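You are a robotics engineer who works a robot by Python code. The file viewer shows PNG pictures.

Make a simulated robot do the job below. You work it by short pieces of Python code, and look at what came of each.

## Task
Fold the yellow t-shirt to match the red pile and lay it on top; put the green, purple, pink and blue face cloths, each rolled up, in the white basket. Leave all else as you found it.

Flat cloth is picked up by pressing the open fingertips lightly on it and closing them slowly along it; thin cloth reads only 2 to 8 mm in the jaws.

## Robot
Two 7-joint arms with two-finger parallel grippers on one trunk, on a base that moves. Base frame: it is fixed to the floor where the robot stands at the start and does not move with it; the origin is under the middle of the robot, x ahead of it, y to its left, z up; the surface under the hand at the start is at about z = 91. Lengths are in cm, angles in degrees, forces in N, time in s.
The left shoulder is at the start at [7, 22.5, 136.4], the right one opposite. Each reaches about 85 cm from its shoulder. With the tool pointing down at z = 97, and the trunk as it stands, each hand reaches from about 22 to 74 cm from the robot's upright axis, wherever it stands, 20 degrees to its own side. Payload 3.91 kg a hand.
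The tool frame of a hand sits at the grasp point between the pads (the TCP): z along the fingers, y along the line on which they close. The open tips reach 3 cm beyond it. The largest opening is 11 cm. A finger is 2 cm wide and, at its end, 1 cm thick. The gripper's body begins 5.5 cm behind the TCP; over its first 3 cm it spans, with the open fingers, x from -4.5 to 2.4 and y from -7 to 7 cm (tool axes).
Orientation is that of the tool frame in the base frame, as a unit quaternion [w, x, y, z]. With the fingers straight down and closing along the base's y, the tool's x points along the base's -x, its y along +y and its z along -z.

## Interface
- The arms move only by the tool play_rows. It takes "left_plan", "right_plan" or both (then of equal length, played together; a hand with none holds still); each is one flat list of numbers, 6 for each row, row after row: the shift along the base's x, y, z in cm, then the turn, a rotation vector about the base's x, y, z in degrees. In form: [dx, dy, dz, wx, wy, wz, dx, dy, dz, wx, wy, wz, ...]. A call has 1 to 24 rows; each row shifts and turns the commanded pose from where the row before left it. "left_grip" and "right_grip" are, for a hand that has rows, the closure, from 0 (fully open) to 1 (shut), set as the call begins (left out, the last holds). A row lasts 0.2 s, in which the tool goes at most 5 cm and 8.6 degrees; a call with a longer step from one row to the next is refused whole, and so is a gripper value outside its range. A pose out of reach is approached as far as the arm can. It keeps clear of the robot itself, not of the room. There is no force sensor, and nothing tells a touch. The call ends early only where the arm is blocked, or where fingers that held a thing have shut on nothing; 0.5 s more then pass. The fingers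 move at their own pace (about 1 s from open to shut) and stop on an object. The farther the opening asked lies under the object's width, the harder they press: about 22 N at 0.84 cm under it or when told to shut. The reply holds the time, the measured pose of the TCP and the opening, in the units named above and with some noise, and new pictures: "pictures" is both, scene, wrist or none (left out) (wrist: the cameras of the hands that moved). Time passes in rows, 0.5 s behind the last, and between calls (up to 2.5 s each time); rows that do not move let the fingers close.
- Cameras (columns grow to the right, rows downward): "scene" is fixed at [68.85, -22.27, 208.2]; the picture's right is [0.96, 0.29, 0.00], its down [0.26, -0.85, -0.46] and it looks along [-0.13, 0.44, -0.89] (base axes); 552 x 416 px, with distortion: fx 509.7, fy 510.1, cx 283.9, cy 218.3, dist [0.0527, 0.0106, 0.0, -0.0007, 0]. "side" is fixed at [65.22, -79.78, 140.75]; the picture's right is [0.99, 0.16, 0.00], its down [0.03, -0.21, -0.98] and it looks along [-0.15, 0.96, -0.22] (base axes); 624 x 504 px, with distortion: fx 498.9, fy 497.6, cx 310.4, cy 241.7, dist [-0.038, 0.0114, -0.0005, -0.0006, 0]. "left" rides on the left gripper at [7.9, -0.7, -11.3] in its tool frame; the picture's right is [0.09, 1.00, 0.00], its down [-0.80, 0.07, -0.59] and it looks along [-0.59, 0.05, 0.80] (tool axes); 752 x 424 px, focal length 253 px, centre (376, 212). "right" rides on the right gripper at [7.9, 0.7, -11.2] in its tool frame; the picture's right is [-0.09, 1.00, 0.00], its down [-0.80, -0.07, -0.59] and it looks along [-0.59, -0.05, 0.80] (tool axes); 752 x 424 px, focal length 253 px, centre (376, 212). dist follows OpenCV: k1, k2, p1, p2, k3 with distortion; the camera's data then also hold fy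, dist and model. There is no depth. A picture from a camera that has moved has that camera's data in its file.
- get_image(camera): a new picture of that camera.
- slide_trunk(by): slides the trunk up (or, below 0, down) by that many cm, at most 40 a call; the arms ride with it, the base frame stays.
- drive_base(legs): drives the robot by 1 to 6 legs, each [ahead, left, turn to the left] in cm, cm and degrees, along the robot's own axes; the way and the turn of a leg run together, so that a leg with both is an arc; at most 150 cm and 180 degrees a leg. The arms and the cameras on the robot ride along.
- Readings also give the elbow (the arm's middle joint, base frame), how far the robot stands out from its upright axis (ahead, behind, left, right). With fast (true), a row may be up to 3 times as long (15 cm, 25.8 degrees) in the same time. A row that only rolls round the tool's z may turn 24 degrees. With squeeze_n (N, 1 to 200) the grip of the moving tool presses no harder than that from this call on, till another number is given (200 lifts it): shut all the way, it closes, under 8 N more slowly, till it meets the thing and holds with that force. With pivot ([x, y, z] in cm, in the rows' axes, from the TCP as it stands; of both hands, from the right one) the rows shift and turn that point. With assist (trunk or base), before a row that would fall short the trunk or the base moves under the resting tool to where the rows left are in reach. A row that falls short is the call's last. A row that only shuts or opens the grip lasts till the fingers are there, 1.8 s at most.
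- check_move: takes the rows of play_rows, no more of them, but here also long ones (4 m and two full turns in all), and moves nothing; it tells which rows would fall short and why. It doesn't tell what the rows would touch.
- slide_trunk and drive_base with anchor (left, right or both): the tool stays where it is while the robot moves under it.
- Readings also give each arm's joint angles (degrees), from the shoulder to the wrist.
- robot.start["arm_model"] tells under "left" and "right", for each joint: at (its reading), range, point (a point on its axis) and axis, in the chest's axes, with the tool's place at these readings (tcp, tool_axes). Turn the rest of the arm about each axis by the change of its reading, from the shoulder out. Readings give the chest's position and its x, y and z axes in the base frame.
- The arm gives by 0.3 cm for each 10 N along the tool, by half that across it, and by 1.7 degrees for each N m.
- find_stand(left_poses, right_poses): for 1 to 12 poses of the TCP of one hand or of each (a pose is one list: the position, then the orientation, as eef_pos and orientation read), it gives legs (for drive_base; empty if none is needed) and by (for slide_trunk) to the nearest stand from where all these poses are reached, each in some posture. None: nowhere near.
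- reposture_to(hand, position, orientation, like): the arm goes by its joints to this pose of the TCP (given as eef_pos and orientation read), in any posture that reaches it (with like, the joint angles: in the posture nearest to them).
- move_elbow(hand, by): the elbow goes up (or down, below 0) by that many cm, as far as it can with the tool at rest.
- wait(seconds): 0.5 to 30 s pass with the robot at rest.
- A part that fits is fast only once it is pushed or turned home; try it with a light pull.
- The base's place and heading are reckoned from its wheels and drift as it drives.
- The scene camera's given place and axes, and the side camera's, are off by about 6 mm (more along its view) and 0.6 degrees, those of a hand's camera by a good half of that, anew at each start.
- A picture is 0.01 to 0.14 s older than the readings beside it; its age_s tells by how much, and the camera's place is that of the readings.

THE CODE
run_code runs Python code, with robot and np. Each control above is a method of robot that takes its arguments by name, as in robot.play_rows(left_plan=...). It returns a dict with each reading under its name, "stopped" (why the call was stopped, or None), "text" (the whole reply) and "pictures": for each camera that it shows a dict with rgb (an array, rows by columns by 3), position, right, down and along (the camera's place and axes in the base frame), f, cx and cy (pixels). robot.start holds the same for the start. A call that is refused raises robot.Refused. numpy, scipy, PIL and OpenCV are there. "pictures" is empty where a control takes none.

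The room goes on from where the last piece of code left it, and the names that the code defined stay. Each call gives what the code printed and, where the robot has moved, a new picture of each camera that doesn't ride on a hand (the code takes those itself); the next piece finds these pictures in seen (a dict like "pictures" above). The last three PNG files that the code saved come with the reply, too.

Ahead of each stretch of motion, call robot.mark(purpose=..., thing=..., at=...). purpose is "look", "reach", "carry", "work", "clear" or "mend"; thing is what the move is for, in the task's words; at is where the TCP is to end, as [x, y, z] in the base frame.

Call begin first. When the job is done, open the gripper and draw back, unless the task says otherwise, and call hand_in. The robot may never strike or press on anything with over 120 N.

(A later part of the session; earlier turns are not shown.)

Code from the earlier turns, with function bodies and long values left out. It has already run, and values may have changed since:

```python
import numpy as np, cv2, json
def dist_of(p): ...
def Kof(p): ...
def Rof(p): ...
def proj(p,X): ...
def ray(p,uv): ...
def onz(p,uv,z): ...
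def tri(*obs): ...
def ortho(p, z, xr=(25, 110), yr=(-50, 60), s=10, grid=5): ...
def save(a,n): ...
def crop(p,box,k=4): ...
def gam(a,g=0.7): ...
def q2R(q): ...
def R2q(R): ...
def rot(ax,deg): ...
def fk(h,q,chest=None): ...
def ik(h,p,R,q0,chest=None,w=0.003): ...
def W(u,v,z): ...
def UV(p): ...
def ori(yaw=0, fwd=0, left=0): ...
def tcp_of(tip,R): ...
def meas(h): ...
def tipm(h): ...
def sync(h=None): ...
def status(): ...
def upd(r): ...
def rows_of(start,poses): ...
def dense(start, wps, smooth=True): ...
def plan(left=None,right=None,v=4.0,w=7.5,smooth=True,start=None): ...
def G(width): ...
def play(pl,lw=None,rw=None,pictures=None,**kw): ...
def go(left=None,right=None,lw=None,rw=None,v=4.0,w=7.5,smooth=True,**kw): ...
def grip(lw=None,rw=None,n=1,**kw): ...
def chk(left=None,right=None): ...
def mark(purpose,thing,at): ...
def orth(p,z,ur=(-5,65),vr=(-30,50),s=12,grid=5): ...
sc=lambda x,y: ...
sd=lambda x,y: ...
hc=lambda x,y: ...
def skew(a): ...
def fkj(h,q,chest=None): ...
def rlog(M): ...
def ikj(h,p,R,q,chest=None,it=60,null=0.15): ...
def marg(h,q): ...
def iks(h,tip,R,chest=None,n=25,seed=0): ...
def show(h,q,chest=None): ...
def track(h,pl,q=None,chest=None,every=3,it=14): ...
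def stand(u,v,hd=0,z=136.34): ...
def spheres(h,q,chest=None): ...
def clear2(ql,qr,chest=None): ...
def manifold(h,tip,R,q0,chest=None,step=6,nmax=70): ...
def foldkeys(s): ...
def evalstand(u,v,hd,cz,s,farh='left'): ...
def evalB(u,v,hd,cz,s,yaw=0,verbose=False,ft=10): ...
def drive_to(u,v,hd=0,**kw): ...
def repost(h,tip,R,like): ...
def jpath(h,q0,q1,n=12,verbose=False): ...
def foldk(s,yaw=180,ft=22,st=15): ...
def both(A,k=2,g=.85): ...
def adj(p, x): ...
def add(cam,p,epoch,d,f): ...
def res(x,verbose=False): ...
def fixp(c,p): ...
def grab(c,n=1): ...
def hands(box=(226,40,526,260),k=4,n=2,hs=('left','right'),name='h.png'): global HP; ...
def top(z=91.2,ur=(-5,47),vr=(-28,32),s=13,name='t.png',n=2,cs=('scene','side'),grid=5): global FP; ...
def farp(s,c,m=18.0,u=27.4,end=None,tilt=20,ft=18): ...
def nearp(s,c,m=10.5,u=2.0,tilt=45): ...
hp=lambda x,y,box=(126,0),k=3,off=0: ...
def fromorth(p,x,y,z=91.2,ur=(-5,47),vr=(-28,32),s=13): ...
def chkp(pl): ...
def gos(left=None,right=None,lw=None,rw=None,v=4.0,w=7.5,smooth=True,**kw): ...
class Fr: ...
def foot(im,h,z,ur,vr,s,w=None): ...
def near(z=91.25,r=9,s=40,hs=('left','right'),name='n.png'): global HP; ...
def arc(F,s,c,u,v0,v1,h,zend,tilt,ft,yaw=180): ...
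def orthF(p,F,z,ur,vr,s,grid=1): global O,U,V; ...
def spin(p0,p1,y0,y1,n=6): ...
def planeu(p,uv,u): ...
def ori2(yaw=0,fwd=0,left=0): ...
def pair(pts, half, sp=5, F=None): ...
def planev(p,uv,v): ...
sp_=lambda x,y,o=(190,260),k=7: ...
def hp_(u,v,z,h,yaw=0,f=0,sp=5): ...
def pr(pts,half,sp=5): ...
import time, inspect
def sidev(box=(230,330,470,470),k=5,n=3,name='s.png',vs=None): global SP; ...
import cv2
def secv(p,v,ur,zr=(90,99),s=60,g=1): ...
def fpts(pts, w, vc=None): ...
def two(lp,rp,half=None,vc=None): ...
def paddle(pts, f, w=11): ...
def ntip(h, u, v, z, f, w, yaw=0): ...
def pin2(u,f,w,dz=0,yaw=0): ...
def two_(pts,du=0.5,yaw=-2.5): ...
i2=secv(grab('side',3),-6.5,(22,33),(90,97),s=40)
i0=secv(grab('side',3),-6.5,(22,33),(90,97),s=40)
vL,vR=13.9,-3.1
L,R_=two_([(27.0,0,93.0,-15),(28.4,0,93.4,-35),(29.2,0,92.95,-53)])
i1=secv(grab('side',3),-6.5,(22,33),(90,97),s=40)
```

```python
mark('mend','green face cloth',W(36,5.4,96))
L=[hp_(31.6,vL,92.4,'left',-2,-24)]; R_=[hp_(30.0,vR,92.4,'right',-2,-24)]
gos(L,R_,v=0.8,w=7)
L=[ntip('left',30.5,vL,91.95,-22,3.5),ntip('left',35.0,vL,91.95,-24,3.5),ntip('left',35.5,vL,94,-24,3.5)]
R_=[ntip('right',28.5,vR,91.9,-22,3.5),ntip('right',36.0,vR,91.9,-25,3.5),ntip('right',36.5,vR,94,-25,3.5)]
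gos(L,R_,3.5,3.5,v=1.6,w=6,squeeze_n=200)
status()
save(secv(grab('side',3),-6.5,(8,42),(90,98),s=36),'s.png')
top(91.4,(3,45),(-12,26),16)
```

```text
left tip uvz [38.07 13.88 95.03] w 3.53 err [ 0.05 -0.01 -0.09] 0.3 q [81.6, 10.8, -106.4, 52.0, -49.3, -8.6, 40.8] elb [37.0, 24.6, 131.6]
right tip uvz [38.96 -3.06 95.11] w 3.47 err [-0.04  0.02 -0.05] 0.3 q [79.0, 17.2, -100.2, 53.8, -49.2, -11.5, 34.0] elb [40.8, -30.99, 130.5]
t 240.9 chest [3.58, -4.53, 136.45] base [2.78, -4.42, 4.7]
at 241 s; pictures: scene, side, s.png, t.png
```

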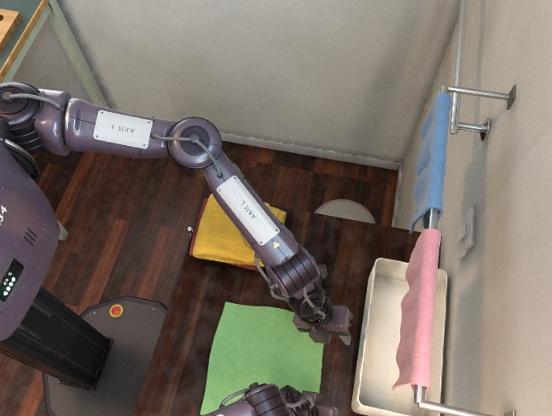

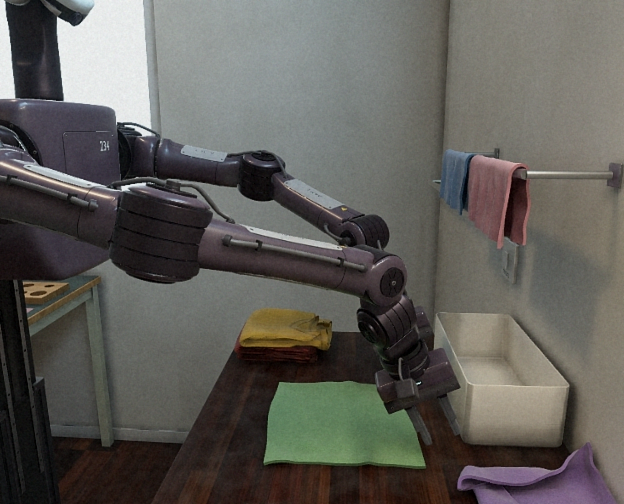

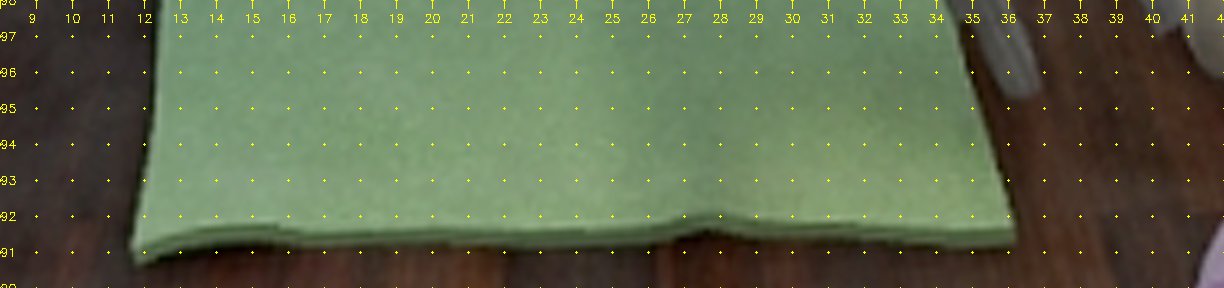

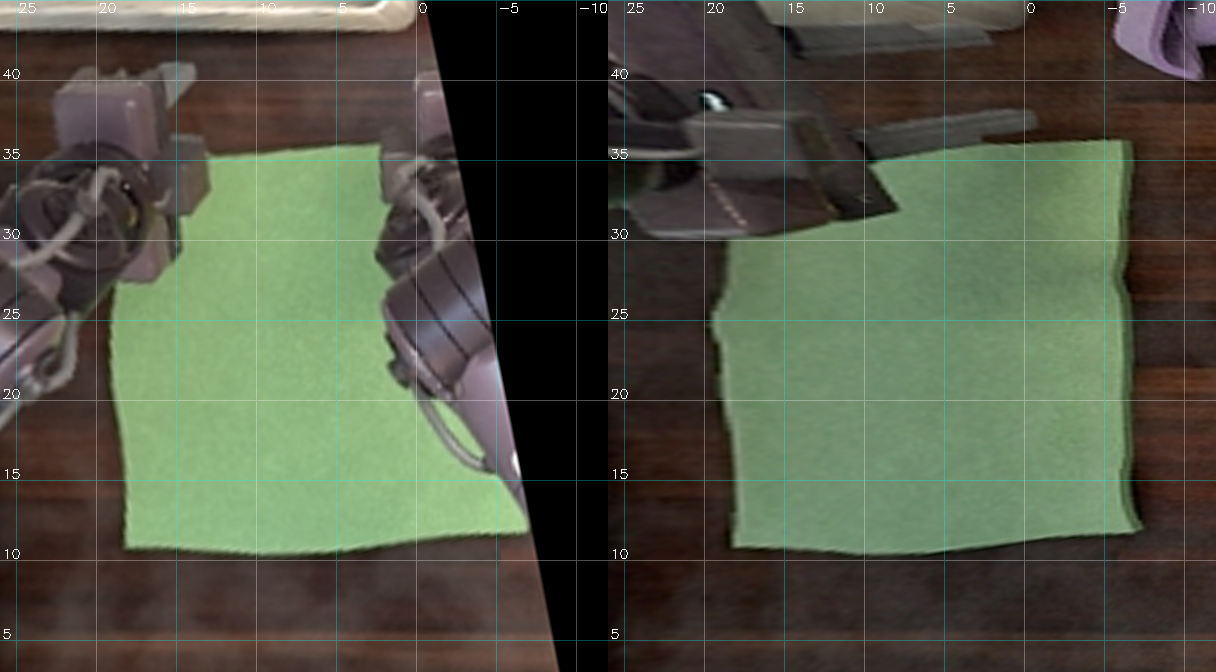

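```python
class Sim:
    def __init__(s,Lg=1.5,ky=0.8,mt=0.35,mc=0.25,mf=1.0,h=0.75,L=24.0,t=0.5,u0=0.0,mb=None):
        s.n=n=int(round(L/h))+1; s.h=h; s.r=t/2; s.B=Lg**3*981; s.ky=ky; s.mt,s.mc,s.mf=mt,mc,mf
        s.x=np.stack([u0+np.arange(n)*h,np.full(n,t/2)],1); s.v=np.zeros((n,2)); s.pp=np.zeros(n-2)
        s.m=np.full(n,h); s.m[[0,-1]]=h/2
        s.dt=1.5e-4; s.EA=2.0e6*h; s.kc=6e5
        s.tf=np.zeros(n); s.ts=np.zeros(n); s.tb={}; s.walls=[]
        i=np.arange(n); j=np.arange(n-1); s.mask=(np.abs(i[:,None]-(j[None,:]+0.5))*h<1.3)*100.0
        s.g=None; s.T=0; s.log=[]
    def boxes(s,g):
        u,z,f,w=g; a=np.radians(-f); ey=np.array([np.cos(a),np.sin(a)]); ez=np.array([np.sin(a),-np.cos(a)]); c=np.array([u,z])
        B=[(c+sg*ey*(w/2+.5)-ez*4.25,(.5,4.25)) for sg in(-1,1)]+[(c+sg*ey*(w/2+.7)-ez*5.9,(.7,2.6)) for sg in(-1,1)]+[(c-ez*11.4,(6.95,2.9))]
        return B,ey,ez
    def fric(s,st,vt,N,mu):
        st=st+vt*s.dt; f=-(3e5*st+60*vt); lim=mu*N; f=np.clip(f,-lim,lim); st=np.clip(st,-lim/3e5,lim/3e5); return st,f
    def step(s,g0,g1,act):
        x,v,h,n=s.x,s.v,s.h,s.n; F=np.zeros((n,2)); F[:,1]=-981*s.m; F-=v*s.m[:,None]*4
        e=x[1:]-x[:-1]; l=np.hypot(e[:,0],e[:,1]); T=e/l[:,None]; dv=v[1:]-v[:-1]
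        f=(s.EA*(l-h)/h+150*(dv*T).sum(1))[:,None]*T; F[:-1]+=f; F[1:]-=f
        Nn=np.stack([-T[:,1],T[:,0]],1); ph=np.arctan2(T[:-1,0]*T[1:,1]-T[:-1,1]*T[1:,0],(T[:-1]*T[1:]).sum(1)); om=(dv*Nn).sum(1)/l
        y=s.ky*h; s.pp=np.clip(s.pp,ph-y,ph+y); M=s.B/h*(ph-s.pp+0.004*(om[1:]-om[:-1]))
        Q=np.zeros(n-1); Q[:-1]+=M; Q[1:]-=M; f=(Q/l)[:,None]*Nn; F[1:]+=f; F[:-1]-=f; s.ph=ph
        p=s.r-x[:,1]; N=np.where(p>0,np.maximum(s.kc*p-150*v[:,1],0),0); F[:,1]+=N; s.tf,f=s.fric(s.tf,v[:,0],N,s.mt); F[:,0]+=f
        for k,(uw,sg) in enumerate(s.walls):
            p=s.r-(x[:,0]-uw)*sg; N=np.where((p>0)&(p<1),np.maximum(s.kc*p-150*v[:,0]*sg,0),0); F[:,0]+=N*sg
            s.tb['w',k],f=s.fric(s.tb.get(('w',k),np.zeros(n)),v[:,1],N,s.mt); F[:,1]+=f
        if s.k%20==0:
            d=x[:,None,:]-x[None,:-1,:]; a=np.clip((d*e).sum(2)/l**2,0,1); D=np.linalg.norm(d-a[...,None]*e,axis=2)+s.mask
            s.I,s.J=np.nonzero(D<2*s.r+0.25); s.key=s.I*n+s.J
            if not hasattr(s,'TS'): s.TS=np.zeros(n*n)
            keep=s.TS[s.key].copy(); s.TS[:]=0; s.TS[s.key]=keep
        I,J=s.I,s.J
        if len(I):
            d=x[I]-x[J]; a=np.clip((d*e[J]).sum(1)/l[J]**2,0,1)[:,None]; d=d-a*e[J]; D=np.hypot(d[:,0],d[:,1])+1e-9; nn=d/D[:,None]; tt=np.stack([-nn[:,1],nn[:,0]],1)
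            vr=v[I]-(1-a)*v[J]-a*v[J+1]; p=2*s.r-D; N=np.where(p>0,np.maximum(.4*s.kc*p-50*(vr*nn).sum(1),0),0)
            s.TS[s.key],ft=s.fric(s.TS[s.key],(vr*tt).sum(1),N,s.mc); f=N[:,None]*nn+ft[:,None]*tt
            np.add.at(F,I,f); np.add.at(F,J,-(1-a)*f); np.add.at(F,J+1,-a*f)
        if g0 is not None and act:
            B,ey,ez=s.boxes(g0); B1,ey1,ez1=s.boxes(g1)
            X=np.vstack([x,(x[1:]+x[:-1])/2]); VV=np.vstack([v,(v[1:]+v[:-1])/2]); FF=np.zeros_like(X)
            for k in act:
                c,hs=B[k]; d=X-c; q=np.stack([d@ey,d@ez],1); cl=np.clip(q,-np.array(hs)+.15,np.array(hs)-.15); dd=q-cl; D=np.hypot(dd[:,0],dd[:,1])+1e-9; p=s.r+.15-D
                if p.max()<=0: s.tb.pop(k,None); continue
                nn=(dd[:,:1]*ey+dd[:,1:]*ez)/D[:,None]; tt=np.stack([-nn[:,1],nn[:,0]],1)
                vr=VV-(B1[k][0]+q[:,:1]*ey1+q[:,1:]*ez1-X)/s.dt
                N=np.where(p>0,np.maximum(.5*s.kc*p-60*(vr*nn).sum(1),0),0)
                s.tb[k],ft=s.fric(s.tb.get(k,np.zeros(len(X))),(vr*tt).sum(1),N,s.mf); FF+=N[:,None]*nn+ft[:,None]*tt
            F+=FF[:n]; F[1:]+=FF[n:]/2; F[:-1]+=FF[n:]/2
        s.v=v+F/s.m[:,None]*s.dt; s.x=x+s.v*s.dt; s.k+=1
    k=0
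    def move(s,g,T,act=(0,1),snap=True,lab=''):
        g0=None if s.g is None else np.array(s.g,float); g1=None if g is None else np.array(g,float)
        if g0 is None: g0=g1
        m=int(T/s.dt)
        for i in range(m):
            if g1 is None: s.step(None,None,act)
            else: s.step(g0+(g1-g0)*i/m,g0+(g1-g0)*(i+1)/m,act)
        s.g=g
        if snap: s.log.append((s.x.copy(),g,lab+' %d'%np.degrees(abs(s.ph.sum()))))
        return s
    def copy(s):
        import copy; c=copy.deepcopy(s); c.log=[]; return c
def simdraw(logs,ur=(8,36),zr=(-.5,8),sc=15,cols=3,name='m.png'):
    ims=[]; w=int((ur[1]-ur[0])*sc); hh=int((zr[1]-zr[0])*sc); s0=Sim()
    P=lambda p:(np.stack([(p[...,0]-ur[0])*sc,(zr[1]-p[...,1])*sc],-1)*8).round().astype(np.int32)
    for x,g,lab in logs:
        im=np.full((hh,w,3),255,np.uint8); cv2.line(im,(0,int(zr[1]*sc)),(w,int(zr[1]*sc)),(120,80,40),1)
        for u in range(int(ur[0]),int(ur[1])):
            cv2.line(im,(int((u-ur[0])*sc),int(zr[1]*sc)),(int((u-ur[0])*sc),hh if u%5==0 else hh-4),(0,0,0),1)
        if g is not None:
            B,ey,ez=s0.boxes(g)
            for c,hs in B: cv2.fillPoly(im,[P(np.array([c+a*hs[0]*ey+b*hs[1]*ez for a,b in((1,1),(1,-1),(-1,-1),(-1,1))]))],(170,170,170),cv2.LINE_AA,3)
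        cv2.polylines(im,[P(x)],False,(30,150,60),max(1,int(.36*sc)),cv2.LINE_AA,3); cv2.circle(im,tuple(P(x[0])),int(1.6*sc),(220,0,0),-1,cv2.LINE_AA,3)
        cv2.putText(im,lab,(3,12),0,.42,(0,0,200),1); im[:,-1]=0; im[-1]=0; ims.append(im)
    while len(ims)%cols: ims.append(np.full_like(ims[0],255))
    save(np.vstack([np.hstack(ims[i:i+cols]) for i in range(0,len(ims),cols)]),name)
def hang(p=3.7,d=1.9,u=14,**kw):
    # cloth hanging from a pleat: flap p, depth d in the jaws
    s=Sim(**kw); S=np.arange(s.n)*s.h; zt=24-p-d+1.5; r=s.r; q=np.pi*r/2
    X=[]
    for a in S-p:
        X.append((u-r,zt+d+a+q) if a<-q else (u+r,zt+d-a+q) if a>q else (u+r*np.sin(a/r),zt+d+r*np.cos(a/r)))
    s.x=np.array(X); s.g=(u,zt,0,1.0); s.move((u,zt,0,0.9),0.25,lab='hang'); return s
t0=time.time()
s=hang(2.7,2.3)
for g,T in (((15,17.5,-8,.9),.25),((20.5,14,-3,.9),.3),((25.5,9,-8,.9),.3),((29,5,-24,.9),.3),((30,3.2,-38,.9),.2),((29.5,2.4,-48,.9),.2),((30,1.8,-48,.9),.15)): s.move(g,T)
print(time.time()-t0)
simdraw(s.log,zr=(-.5,12))
```

```text
3.7407338619232178
at 241 s; pictures: m.png
```

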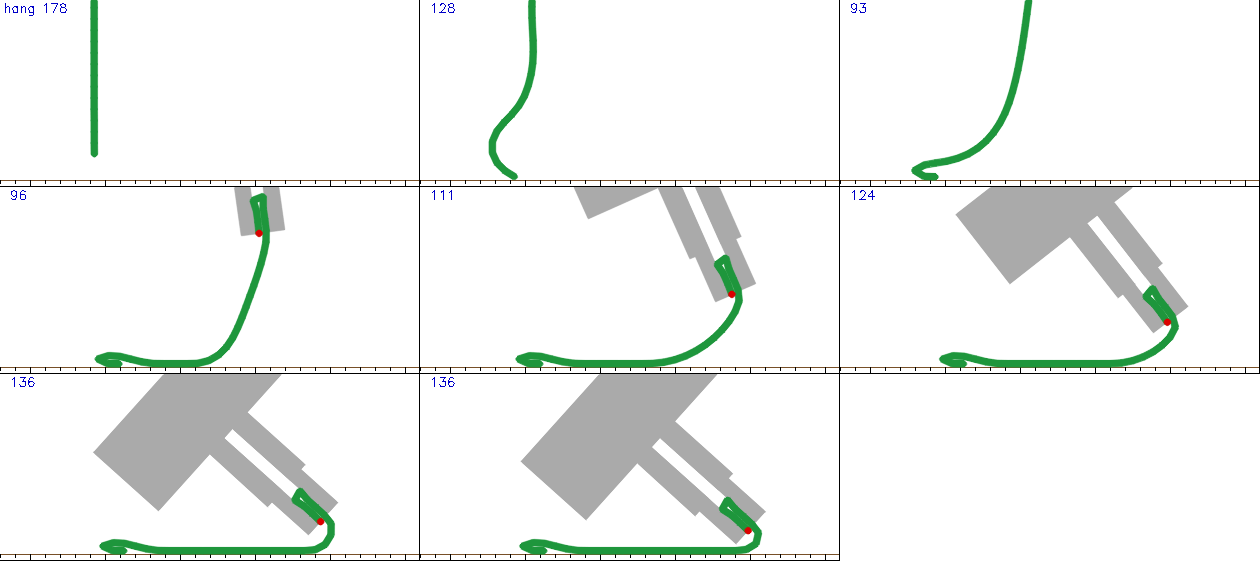

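```python
def Fp(u,z,f,w): a=np.radians(-f); return (u-w/2*np.cos(a),z-w/2*np.sin(a),f,w)
def lay(s,uend=30):
    u,z,_,w=s.g
    for g,T in (((u+3,z-1.7,0,w),.2),((u+7.5,z-6,-3,w),.25),((uend-4.5,9,-8,w),.3),((uend-1,5,-24,w),.3)): s.move(g,T,snap=False)
    return s
def first(**kw):
    s=hang(2.8,2.3,u=15,**kw); s.log=[]; lay(s,31.5); w=.9
    s.move((31.5,3.2,-38,w),.2,snap=False); s.move((31,2.4,-48,w),.2,snap=False); s.move((31.5,1.8,-48,w),.15)
    s.move(Fp(31.6,2.3,-42,1.6),.1,snap=False); s.move(Fp(31.5,2.3,-22,1.6),.2,snap=False); s.move(Fp(30.1,2.05,-12,1.6),.3,snap=False)
    s.move(Fp(30.1,2.05,-11,4),.15,snap=False); s.move(Fp(28.6,2,-9,4),.25); s.move(Fp(26.2,1.7,-6,4),.4,snap=False); s.move((24.6,3.4,-5,4),.2,snap=False); s.move((24.6,4.4,-5,4),.3)
    s.move((27.5,4,-3,7.5),.1,snap=False); s.move((27.5,2.6,-2,7.5),.1,snap=False); s.move((29.6,.9,-2,7.5),.3,snap=False); s.move((29.6,.9,-2,3.4),.4,snap=False)
    s.move(Fp(31.6,1.2,-3,5),.1,snap=False); s.move(Fp(30.2,2.35,-3,5),.2,snap=False); s.move(Fp(24.6,2.2,-3,5),.7)
    s.move((22.6,5,-4,5),.25,snap=False); s.move(None,.7)
    return s
t0=time.time(); logs=[]
for kw in (dict(Lg=1.4,ky=1.0),dict(Lg=1.4,ky=1.6),dict(Lg=1.8,ky=0.7),dict(Lg=1.8,ky=1.2)):
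    s=first(**kw); logs+=[(x,g,str(list(kw.values()))+l) for x,g,l in s.log]
print(time.time()-t0)
simdraw(logs,ur=(19,37),zr=(-.5,7),sc=14,cols=5)
```

```text
41.32740592956543
at 241 s; pictures: m.png
```

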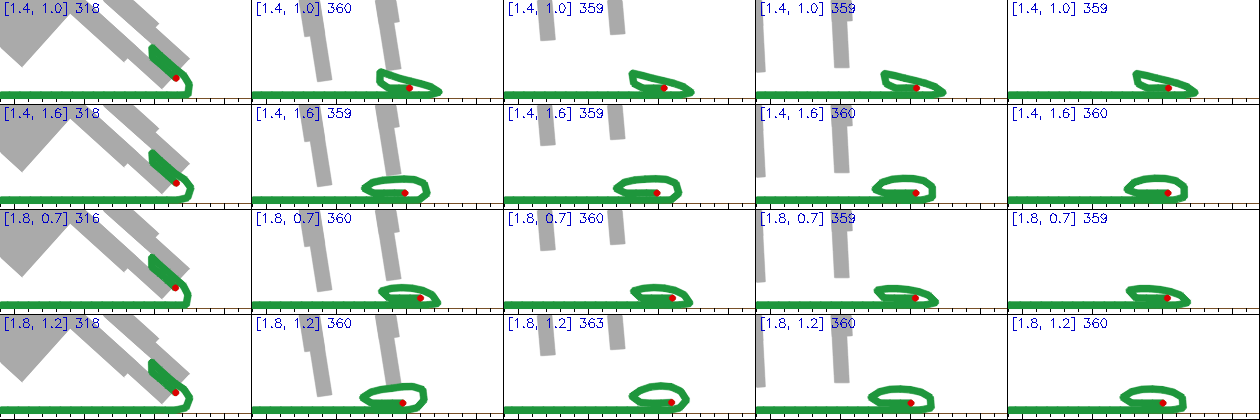

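```python
_step=Sim.step
def step(s,g0,g1,act):
    x,v,h,n=s.x,s.v,s.h,s.n; F=np.zeros((n,2)); F[:,1]=-981*s.m; F-=v*s.m[:,None]*3
    e=x[1:]-x[:-1]; l=np.hypot(e[:,0],e[:,1]); T=e/l[:,None]; dv=v[1:]-v[:-1]
    f=(s.EA*(l-h)/h+150*(dv*T).sum(1))[:,None]*T; F[:-1]+=f; F[1:]-=f
    Nn=np.stack([-T[:,1],T[:,0]],1); ph=np.arctan2(T[:-1,0]*T[1:,1]-T[:-1,1]*T[1:,0],(T[:-1]*T[1:]).sum(1)); om=(dv*Nn).sum(1)/l
    y=s.ky*h; s.pp=np.clip(s.pp,ph-y,ph+y); M=s.B/h*(ph-(1-s.al)*s.pp+0.004*(om[1:]-om[:-1]))
    Q=np.zeros(n-1); Q[:-1]+=M; Q[1:]-=M; f=(Q/l)[:,None]*Nn; F[1:]+=f; F[:-1]-=f; s.ph=ph
    p=s.r-x[:,1]; N=np.where(p>0,np.maximum(s.kc*p-150*v[:,1],0),0); F[:,1]+=N; s.tf,f=s.fric(s.tf,v[:,0],N,s.mt); F[:,0]+=f
    for k,(uw,sg) in enumerate(s.walls):
        p=s.r-(x[:,0]-uw)*sg; N=np.where((p>0)&(p<1),np.maximum(s.kc*p-150*v[:,0]*sg,0),0); F[:,0]+=N*sg
        s.tb['w',k],f=s.fric(s.tb.get(('w',k),np.zeros(n)),v[:,1],N,s.mt); F[:,1]+=f
    if s.k%20==0:
        d=x[:,None,:]-x[None,:-1,:]; a=np.clip((d*e).sum(2)/l**2,0,1); D=np.linalg.norm(d-a[...,None]*e,axis=2)+s.mask
        s.I,s.J=np.nonzero(D<2*s.r+0.25); s.key=s.I*n+s.J
        if not hasattr(s,'TS'): s.TS=np.zeros(n*n)
        keep=s.TS[s.key].copy(); s.TS[:]=0; s.TS[s.key]=keep
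    I,J=s.I,s.J
    if len(I):
        d=x[I]-x[J]; a=np.clip((d*e[J]).sum(1)/l[J]**2,0,1)[:,None]; d=d-a*e[J]; D=np.hypot(d[:,0],d[:,1])+1e-9; nn=d/D[:,None]; tt=np.stack([-nn[:,1],nn[:,0]],1)
        vr=v[I]-(1-a)*v[J]-a*v[J+1]; p=2*s.r-D; N=np.where(p>0,np.maximum(.4*s.kc*p-50*(vr*nn).sum(1),0),0)
        s.TS[s.key],ft=s.fric(s.TS[s.key],(vr*tt).sum(1),N,s.mc); f=N[:,None]*nn+ft[:,None]*tt
        np.add.at(F,I,f); np.add.at(F,J,-(1-a)*f); np.add.at(F,J+1,-a*f)
    if g0 is not None and act:
        B,ey,ez=s.boxes(g0); B1,ey1,ez1=s.boxes(g1)
        X=np.vstack([x,(x[1:]+x[:-1])/2]); VV=np.vstack([v,(v[1:]+v[:-1])/2]); FF=np.zeros_like(X)
        for k in act:
            c,hs=B[k]; d=X-c; q=np.stack([d@ey,d@ez],1); cl=np.clip(q,-np.array(hs)+.15,np.array(hs)-.15); dd=q-cl; D=np.hypot(dd[:,0],dd[:,1])+1e-9; p=s.r+.15-D
            if p.max()<=0: s.tb.pop(k,None); continue
            nn=(dd[:,:1]*ey+dd[:,1:]*ez)/D[:,None]; tt=np.stack([-nn[:,1],nn[:,0]],1)
            vr=VV-(B1[k][0]+q[:,:1]*ey1+q[:,1:]*ez1-X)/s.dt
            N=np.where(p>0,np.maximum(.5*s.kc*p-60*(vr*nn).sum(1),0),0)
            s.tb[k],ft=s.fric(s.tb.get(k,np.zeros(len(X))),(vr*tt).sum(1),N,s.mf if k<2 else getattr(s,'mb',s.mf)); FF+=N[:,None]*nn+ft[:,None]*tt
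        F+=FF[:n]; F[1:]+=FF[n:]/2; F[:-1]+=FF[n:]/2
    s.v=v+F/s.m[:,None]*s.dt; s.x=x+s.v*s.dt; s.k+=1
Sim.step=step
t0=time.time(); logs=[]
for al,kw in ((1,dict(Lg=1.4)),(1,dict(Lg=1.7)),(.5,dict(Lg=1.6,ky=0.3)),(.5,dict(Lg=2.0,ky=0.3)),(.5,dict(Lg=1.6,ky=0.9))):
    Sim.al=al; s=first(**kw); logs+=[(x,g,str([al]+list(kw.values()))+l) for x,g,l in s.log]
print(time.time()-t0)
simdraw(logs,ur=(19,37),zr=(-.5,7),sc=14,cols=5)
```

```text
50.88258075714111
at 241 s; pictures: m.png
```

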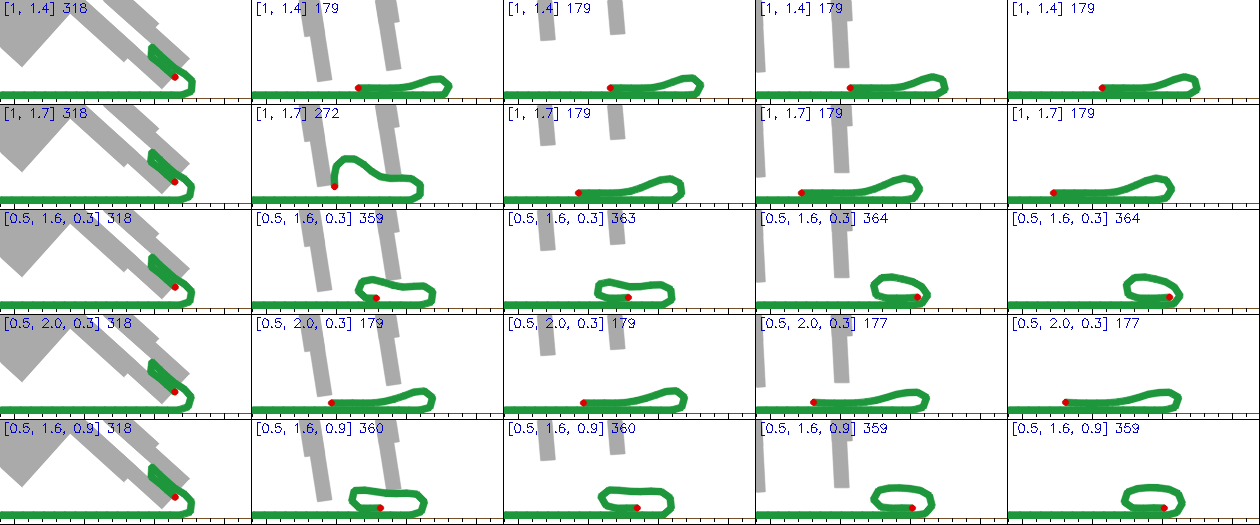

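```python
t0=time.time(); logs=[]
for al,kw in ((.5,dict(Lg=2.0,ky=0.6)),(.5,dict(Lg=2.3,ky=0.5)),(.3,dict(Lg=2.3,ky=0.3)),(.3,dict(Lg=2.2,ky=0.55)),(.4,dict(Lg=2.6,ky=0.4))):
    Sim.al=al; s=first(**kw); logs+=[(x,g,str([al]+list(kw.values()))+l) for x,g,l in s.log]
print(time.time()-t0)
simdraw(logs,ur=(19,37),zr=(-.5,7),sc=14,cols=5)
import os; print(os.cpu_count())
```

```text
52.48894906044006
2
at 241 s; pictures: m.png
```

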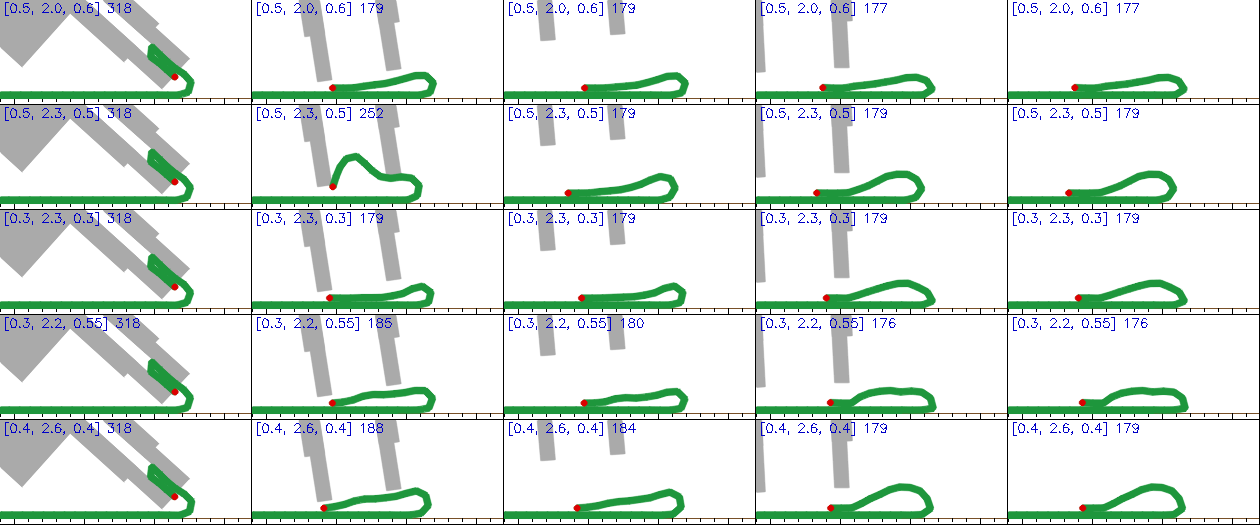

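```python
ENS=((1,dict(Lg=1.6)),(.5,dict(Lg=1.7,ky=0.4)),(.5,dict(Lg=2.1,ky=0.6)),(.3,dict(Lg=2.3,ky=0.3)),(.4,dict(Lg=2.6,ky=0.4)))
def tuck(p,d,back,**kw):
    s=hang(p,d,u=15,**kw); s.log=[]; w=.9; ue=15+(24-p-d)-2.5
    lay(s,ue); s.move((ue-.5,3.6,-42,w),.2)
    s.move((ue-.5-back/2,2.5,-52,w),.2,snap=False); s.move((ue-.5-back,2.0,-53,w),.2)
    u=ue-.5-back
    s.move((u,2.3,-56,1.6),.12,snap=False); s.move((u-1.3,2.3,-56,1.6),.25); s.move((u-2.8,2.3,-56,1.6),.25)
    s.move((u-3.5,6,-56,1.6),.2,snap=False); s.move(None,.5)
    return s
t0=time.time(); logs=[]; SS=[]
for al,kw in ENS:
    Sim.al=al; s=tuck(4.0,2.0,3.0,**kw); s.al=al; SS.append(s); logs+=[(x,g,str([al]+list(kw.values()))+l) for x,g,l in s.log]
print(time.time()-t0)
simdraw(logs,ur=(17,35),zr=(-.5,7),sc=14,cols=5)
```

```text
27.71707034111023
at 241 s; pictures: m.png
```

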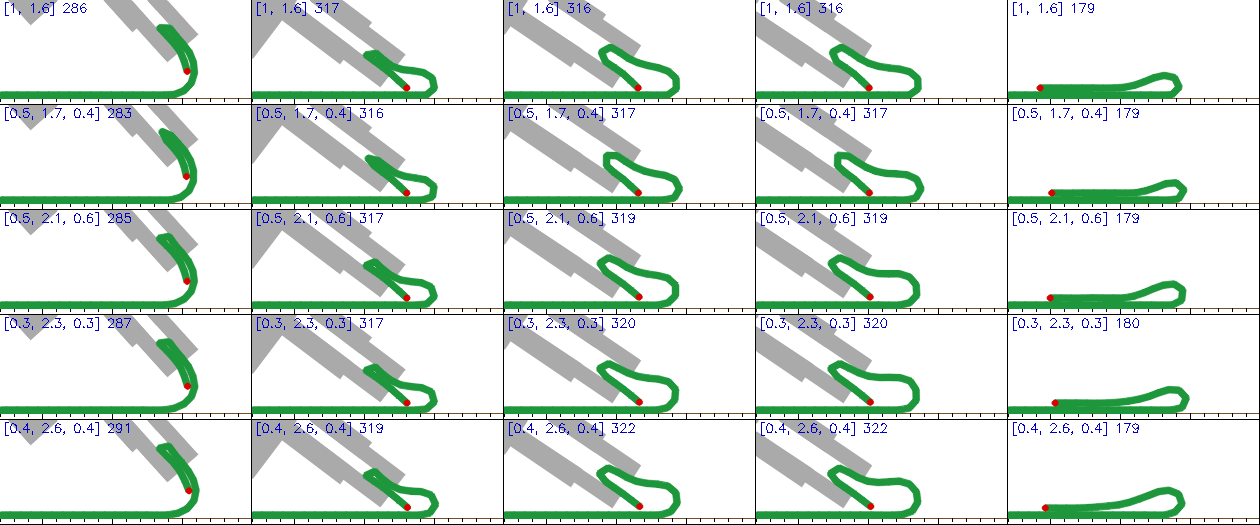

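```python
def pre(p,d,back,al,**kw):
    Sim.al=al; s=hang(p,d,u=15,**kw); s.al=al; w=.9; ue=15+(24-p-d)-2.5
    lay(s,ue); s.move((ue-.5,3.6,-42,w),.2)
    s.move((ue-.5-back/2,2.5,-52,w),.2); s.move((ue-.5-back,2.0,-53,w),.2); s.log=[]; return s
def Np(u,z,f,w): a=np.radians(-f); return (u+(w/2+1)*np.cos(a),z+(w/2+1)*np.sin(a),f,w)
def nc(g): u,z,f,w=g; a=np.radians(-f); return u-(w/2+1)*np.cos(a),z-(w/2+1)*np.sin(a)
def relA(s):  # open wide, near finger stays, then withdraw
    u,z=nc(s.g); s.move(Np(u,.8,-53,5),.3); s.move(Np(u-4,.8,-53,5),.6); s.move(None,.5); return s
def relB(s):  # far tip stays low, untilt while opening
    u,z,f,w=s.g; s.move(Fp(u+.2,2.4,-30,2.2),.25,snap=False); s.move(Fp(u-.2,2.2,-15,4.5),.3); s.move(Fp(u-1.5,2.0,-10,4.5),.3); s.move(Fp(u-1.2,6,-10,4.5),.4,snap=False); s.move(None,.4); return s
def relC(s):  # withdraw the near finger by opening, hand moving back, far tip ends on the nose
    u,z,f,w=s.g; s.move(Fp(u-.3,3.2,-45,2.6),.2,snap=False); s.move(Fp(u-1.5,2.3,-22,3.2),.35); s.move(Fp(u-2.2,2.0,-12,4.5),.3); s.move(Fp(u-2,6,-10,4.5),.4,snap=False); s.move(None,.4); return s
t0=time.time(); logs=[]
PRE={}
for i in (0,2,4):
    al,kw=ENS[i]; PRE[i]=pre(4.5,1.6,3.5,al,**kw)
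    for r in (relA,relB,relC):
        s=r(PRE[i].copy()); logs+=[(x,g,r.__name__+str(i)+l) for x,g,l in s.log]
print(time.time()-t0)
simdraw(logs,ur=(17,33),zr=(-.5,6),sc=13,cols=6)
```

```text
30.687249183654785
at 241 s; pictures: m.png
```

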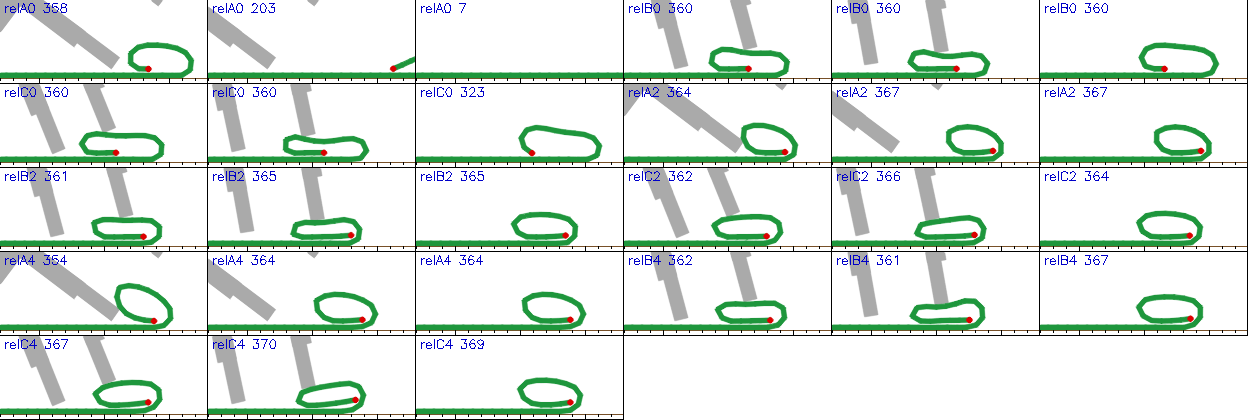

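```python
def padl(s,h0=2.0,h1=3.0,f=-82,s0=11.5,adv=11.0,n=4):
    m=s.x[:,1]>0.6; c=(s.x[m,0].max()+s.x[m,0].min())/2; a=np.radians(90+f); act=(0,2,4)
    def P(k,dz=0):
        ss=s0-k*adv; h=h0+(h1-h0)*k
        return Np(c-k*adv+ss*np.cos(a),h-ss*np.sin(a)+0.4*np.clip((ss-1.5)/2,0,1)+dz,f,11)
    s.g=P(0,2); s.move(P(0),.25,act,snap=False)
    for i in range(1,2*n+1): s.move(P(i/2/n),.2,act,snap=i%2==0)
    s.move(P(1,3),.4,act,snap=False); s.move(None,.8); return s
t0=time.time(); logs=[]; TK={}
for i in (1,2,4):
    al,kw=ENS[i]; s=relB(pre(3.9,1.7,2.8,al,**kw)); logs+=[(x,g,str(i)+l) for x,g,l in s.log[-1:]]; TK[i]=s.copy()
    s=padl(s.copy()); logs+=[(x,g,str(i)+l) for x,g,l in s.log]
print(time.time()-t0)
simdraw(logs,ur=(3,35),zr=(-.5,6),sc=13,cols=3)
```

```text
31.068968534469604
at 241 s; pictures: m.png
```

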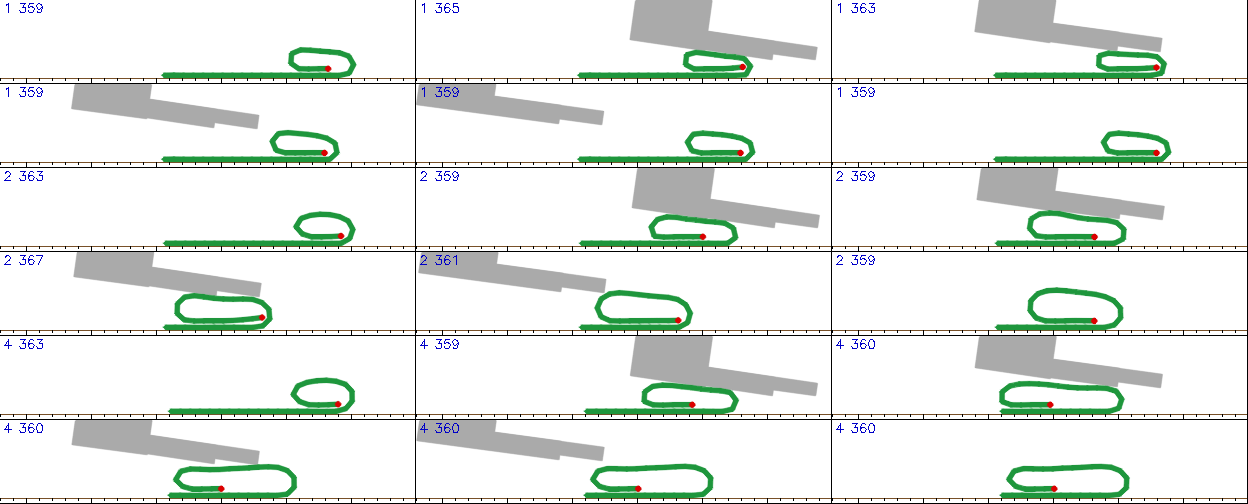

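```python
def ext(s): m=s.x[:,1]>0.6; return s.x[m,0].min()-.25,s.x[m,0].max()+.25,s.x[:,1].max()+.25
def squeeze(s,w=3.2):
    a,b,_=ext(s); c=(a+b)/2; s.g=(c,3,-1,b-a+1.5); s.move((c,.85,-1,b-a+1.5),.15,snap=False); s.move((c,.85,-1,w),.4); return s
def fstroke(s,z=2.2,L=6.4):
    u,_,f,w=s.g; F=u+w/2; s.move(Fp(F+.3,1.0,-3,5),.12,snap=False); s.move(Fp(F,1.7,-3,5),.1,snap=False); s.move(Fp(F-.9,z,-3,5),.15,snap=False); s.move(Fp(F-L/2,z,-3,5),.3); s.move(Fp(F-L,z,-3,5),.4); return s
t0=time.time(); logs=[]
for al,kw in ((.5,dict(Lg=2.1,ky=0.6,mc=.6,mt=.3)),(.5,dict(Lg=2.1,ky=0.3,mc=.6,mt=.3)),(.4,dict(Lg=2.6,ky=0.25,mc=.6,mt=.3)),(.7,dict(Lg=1.9,ky=0.6,mc=.6,mt=.3))):
    s=relB(pre(3.9,1.7,2.8,al,**kw)); s.log=s.log[-1:]; TK[len(TK)+10]=s.copy()
    squeeze(s); fstroke(s); u,z,f,w=s.g; s.move((u+.5,6,f,w),.25,snap=False); s.move(None,.9)
    logs+=[(x,g,str([al]+list(kw.values())[:2])+l) for x,g,l in s.log]
print(time.time()-t0, TK.keys())
simdraw(logs,ur=(16,35),zr=(-.5,6),sc=13,cols=5)
```

```text
38.845908880233765 dict_keys([1, 2, 4, 13, 14, 15, 16])
at 241 s; pictures: m.png
```

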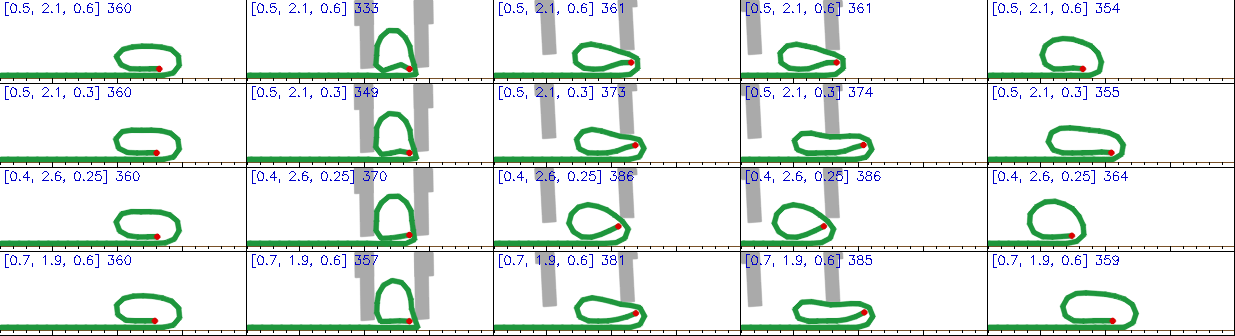

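```python
t0=time.time(); logs=[]
for p,d,back in ((4.0,2.1,1.8),(4.0,2.1,3.2),(3.5,2.1,2.5)):
  for al,kw in ((.5,dict(Lg=2.1,ky=0.3,mc=.3,mt=.3)),(.4,dict(Lg=2.6,ky=0.4,mc=.3,mt=.3)),(.7,dict(Lg=1.9,ky=0.6,mc=.5,mt=.3))):
    s=pre(p,d,back,al,**kw); s.move(s.g,.02); relB(s); logs+=[(x,g,str([p,d,back,al])+l) for x,g,l in (s.log[0],s.log[-1])]
    print(p,d,back,'tail',s.log[0][0][-1,0].round(1),'tip',round(s.log[0][1][0],1),'apex',s.log[0][0][:,0].max().round(1))
print(time.time()-t0)
simdraw(logs,ur=(20,36),zr=(-.5,6),sc=13,cols=6)
```

```text
4.0 2.1 1.8 tail 16.1 tip 28.1 apex 30.5
4.0 2.1 1.8 tail 16.0 tip 28.1 apex 30.5
4.0 2.1 1.8 tail 16.1 tip 28.1 apex 30.6
4.0 2.1 3.2 tail 16.1 tip 26.7 apex 29.8
4.0 2.1 3.2 tail 16.0 tip 26.7 apex 29.8
4.0 2.1 3.2 tail 16.1 tip 26.7 apex 29.9
3.5 2.1 2.5 tail 16.1 tip 27.9 apex 30.7
3.5 2.1 2.5 tail 16.1 tip 27.9 apex 30.7
3.5 2.1 2.5 tail 16.2 tip 27.9 apex 30.7
57.10674858093262
at 241 s; pictures: m.png
```

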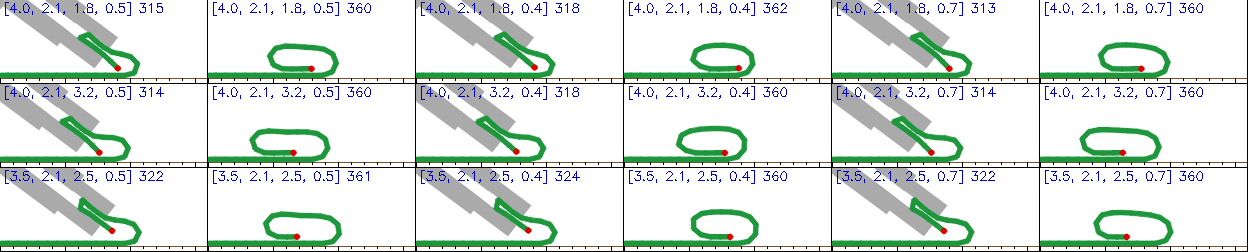

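```python
mark('reach','green face cloth',W(15,5.7,94.3))
vL,vR=13.9,-2.5
L=[hp_(30,vL,96.5,'left',0,-12),hp_(18,vL,95.5,'left',2,-3),hp_(14.7,vL,93.0,'left',2,-1)]
R_=[hp_(31,vR,96.5,'right',0,-12),hp_(18.8,vR,95.5,'right',2,-3),hp_(15.5,vR,93.0,'right',2,-1)]
gos(L,R_,4.4,4.4,v=3.5,w=6)
near(91.4,8,40)
```

```text
at 244 s; pictures: scene, side, n.png
```

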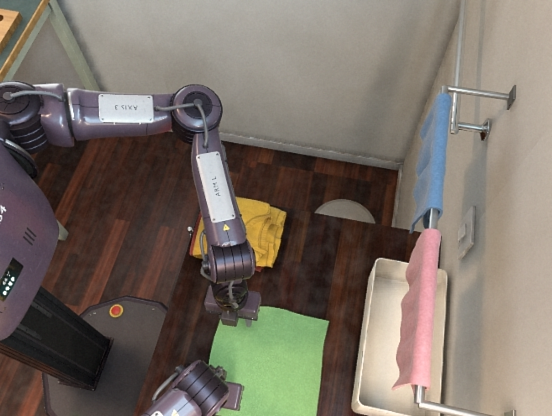

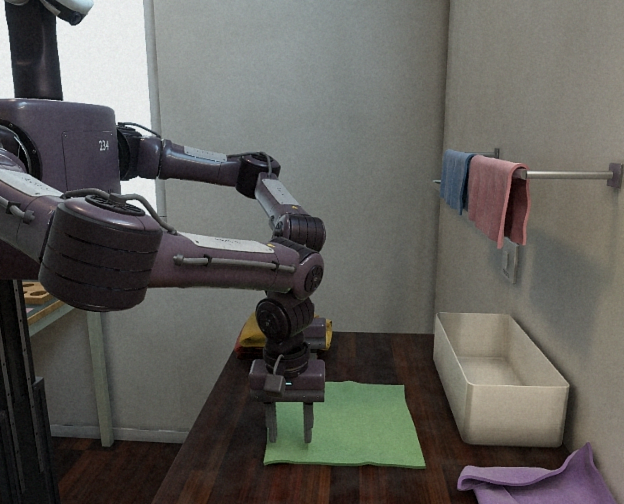

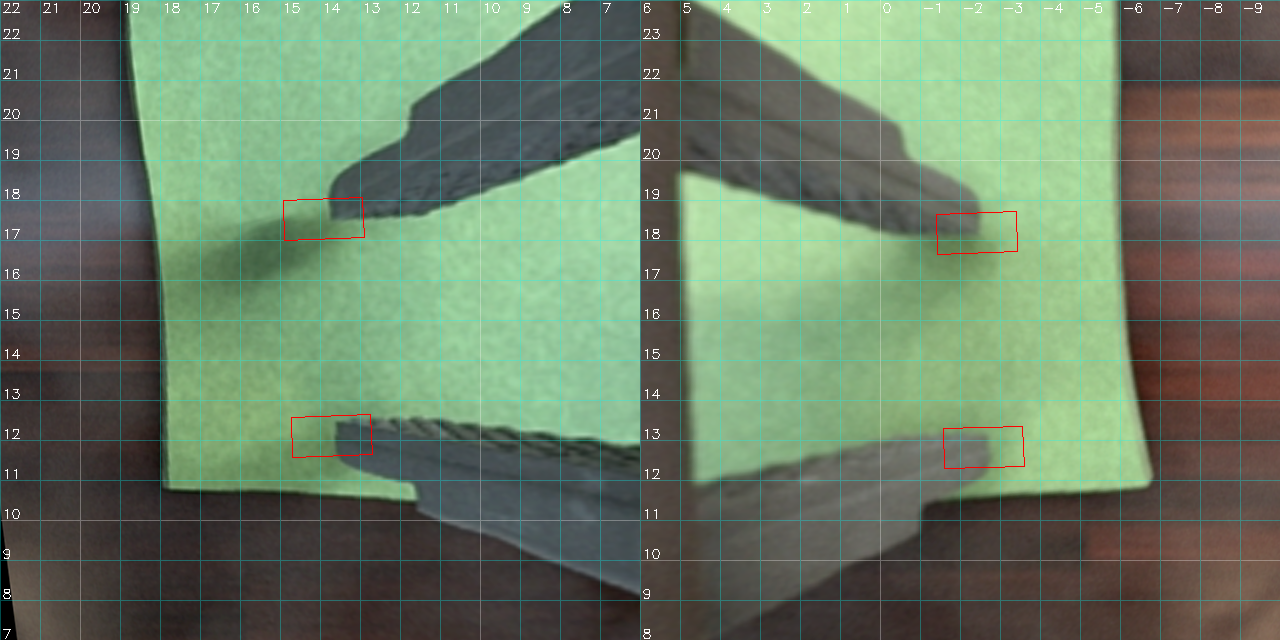

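```python
gos([hp_(14.65,vL,91.3,'left',2,-0.5)],[hp_(15.55,vR,91.2,'right',2,-0.5)],v=0.8,w=5)
status()
grip(0,0,squeeze_n=7)
status()
save(secv(grab('side',3),-6.3,(8,30),(90,98),s=50),'s.png')
hands(box=(226,0,576,260),k=3)
```

```text
left tip uvz [14.78 13.82 91.51] w 4.43 err [ 0.13 -0.07  0.21] 0.1 q [77.4, 25.1, -102.5, 88.3, -67.0, -9.4, 63.7] elb [34.2, 31.6, 130.0]
right tip uvz [15.55 -2.48 91.42] w 4.37 err [-0.   -0.01  0.22] 0.5 q [74.7, 30.9, -98.4, 88.6, -68.4, -10.2, 54.3] elb [38.4, -37.9, 129.2]
t 244.8 chest [3.29, -4.52, 136.53] base [2.78, -4.41, 4.7]
left tip uvz [14.78 13.81 91.51] w 1.12 err [ 0.14 -0.09  0.21] 0.2 q [77.4, 25.0, -102.3, 88.2, -67.2, -9.4, 63.7] elb [34.2, 31.5, 130.0]
right tip uvz [15.55 -2.49 91.4 ] w 0.5 err [ 0.01 -0.01  0.2 ] 0.4 q [74.7, 30.8, -98.4, 88.5, -68.5, -10.1, 53.9] elb [38.4, -37.9, 129.2]
t 248.3 chest [3.29, -4.54, 136.51] base [2.78, -4.41, 4.7]
at 248 s; pictures: scene, side, s.png, h.png
```

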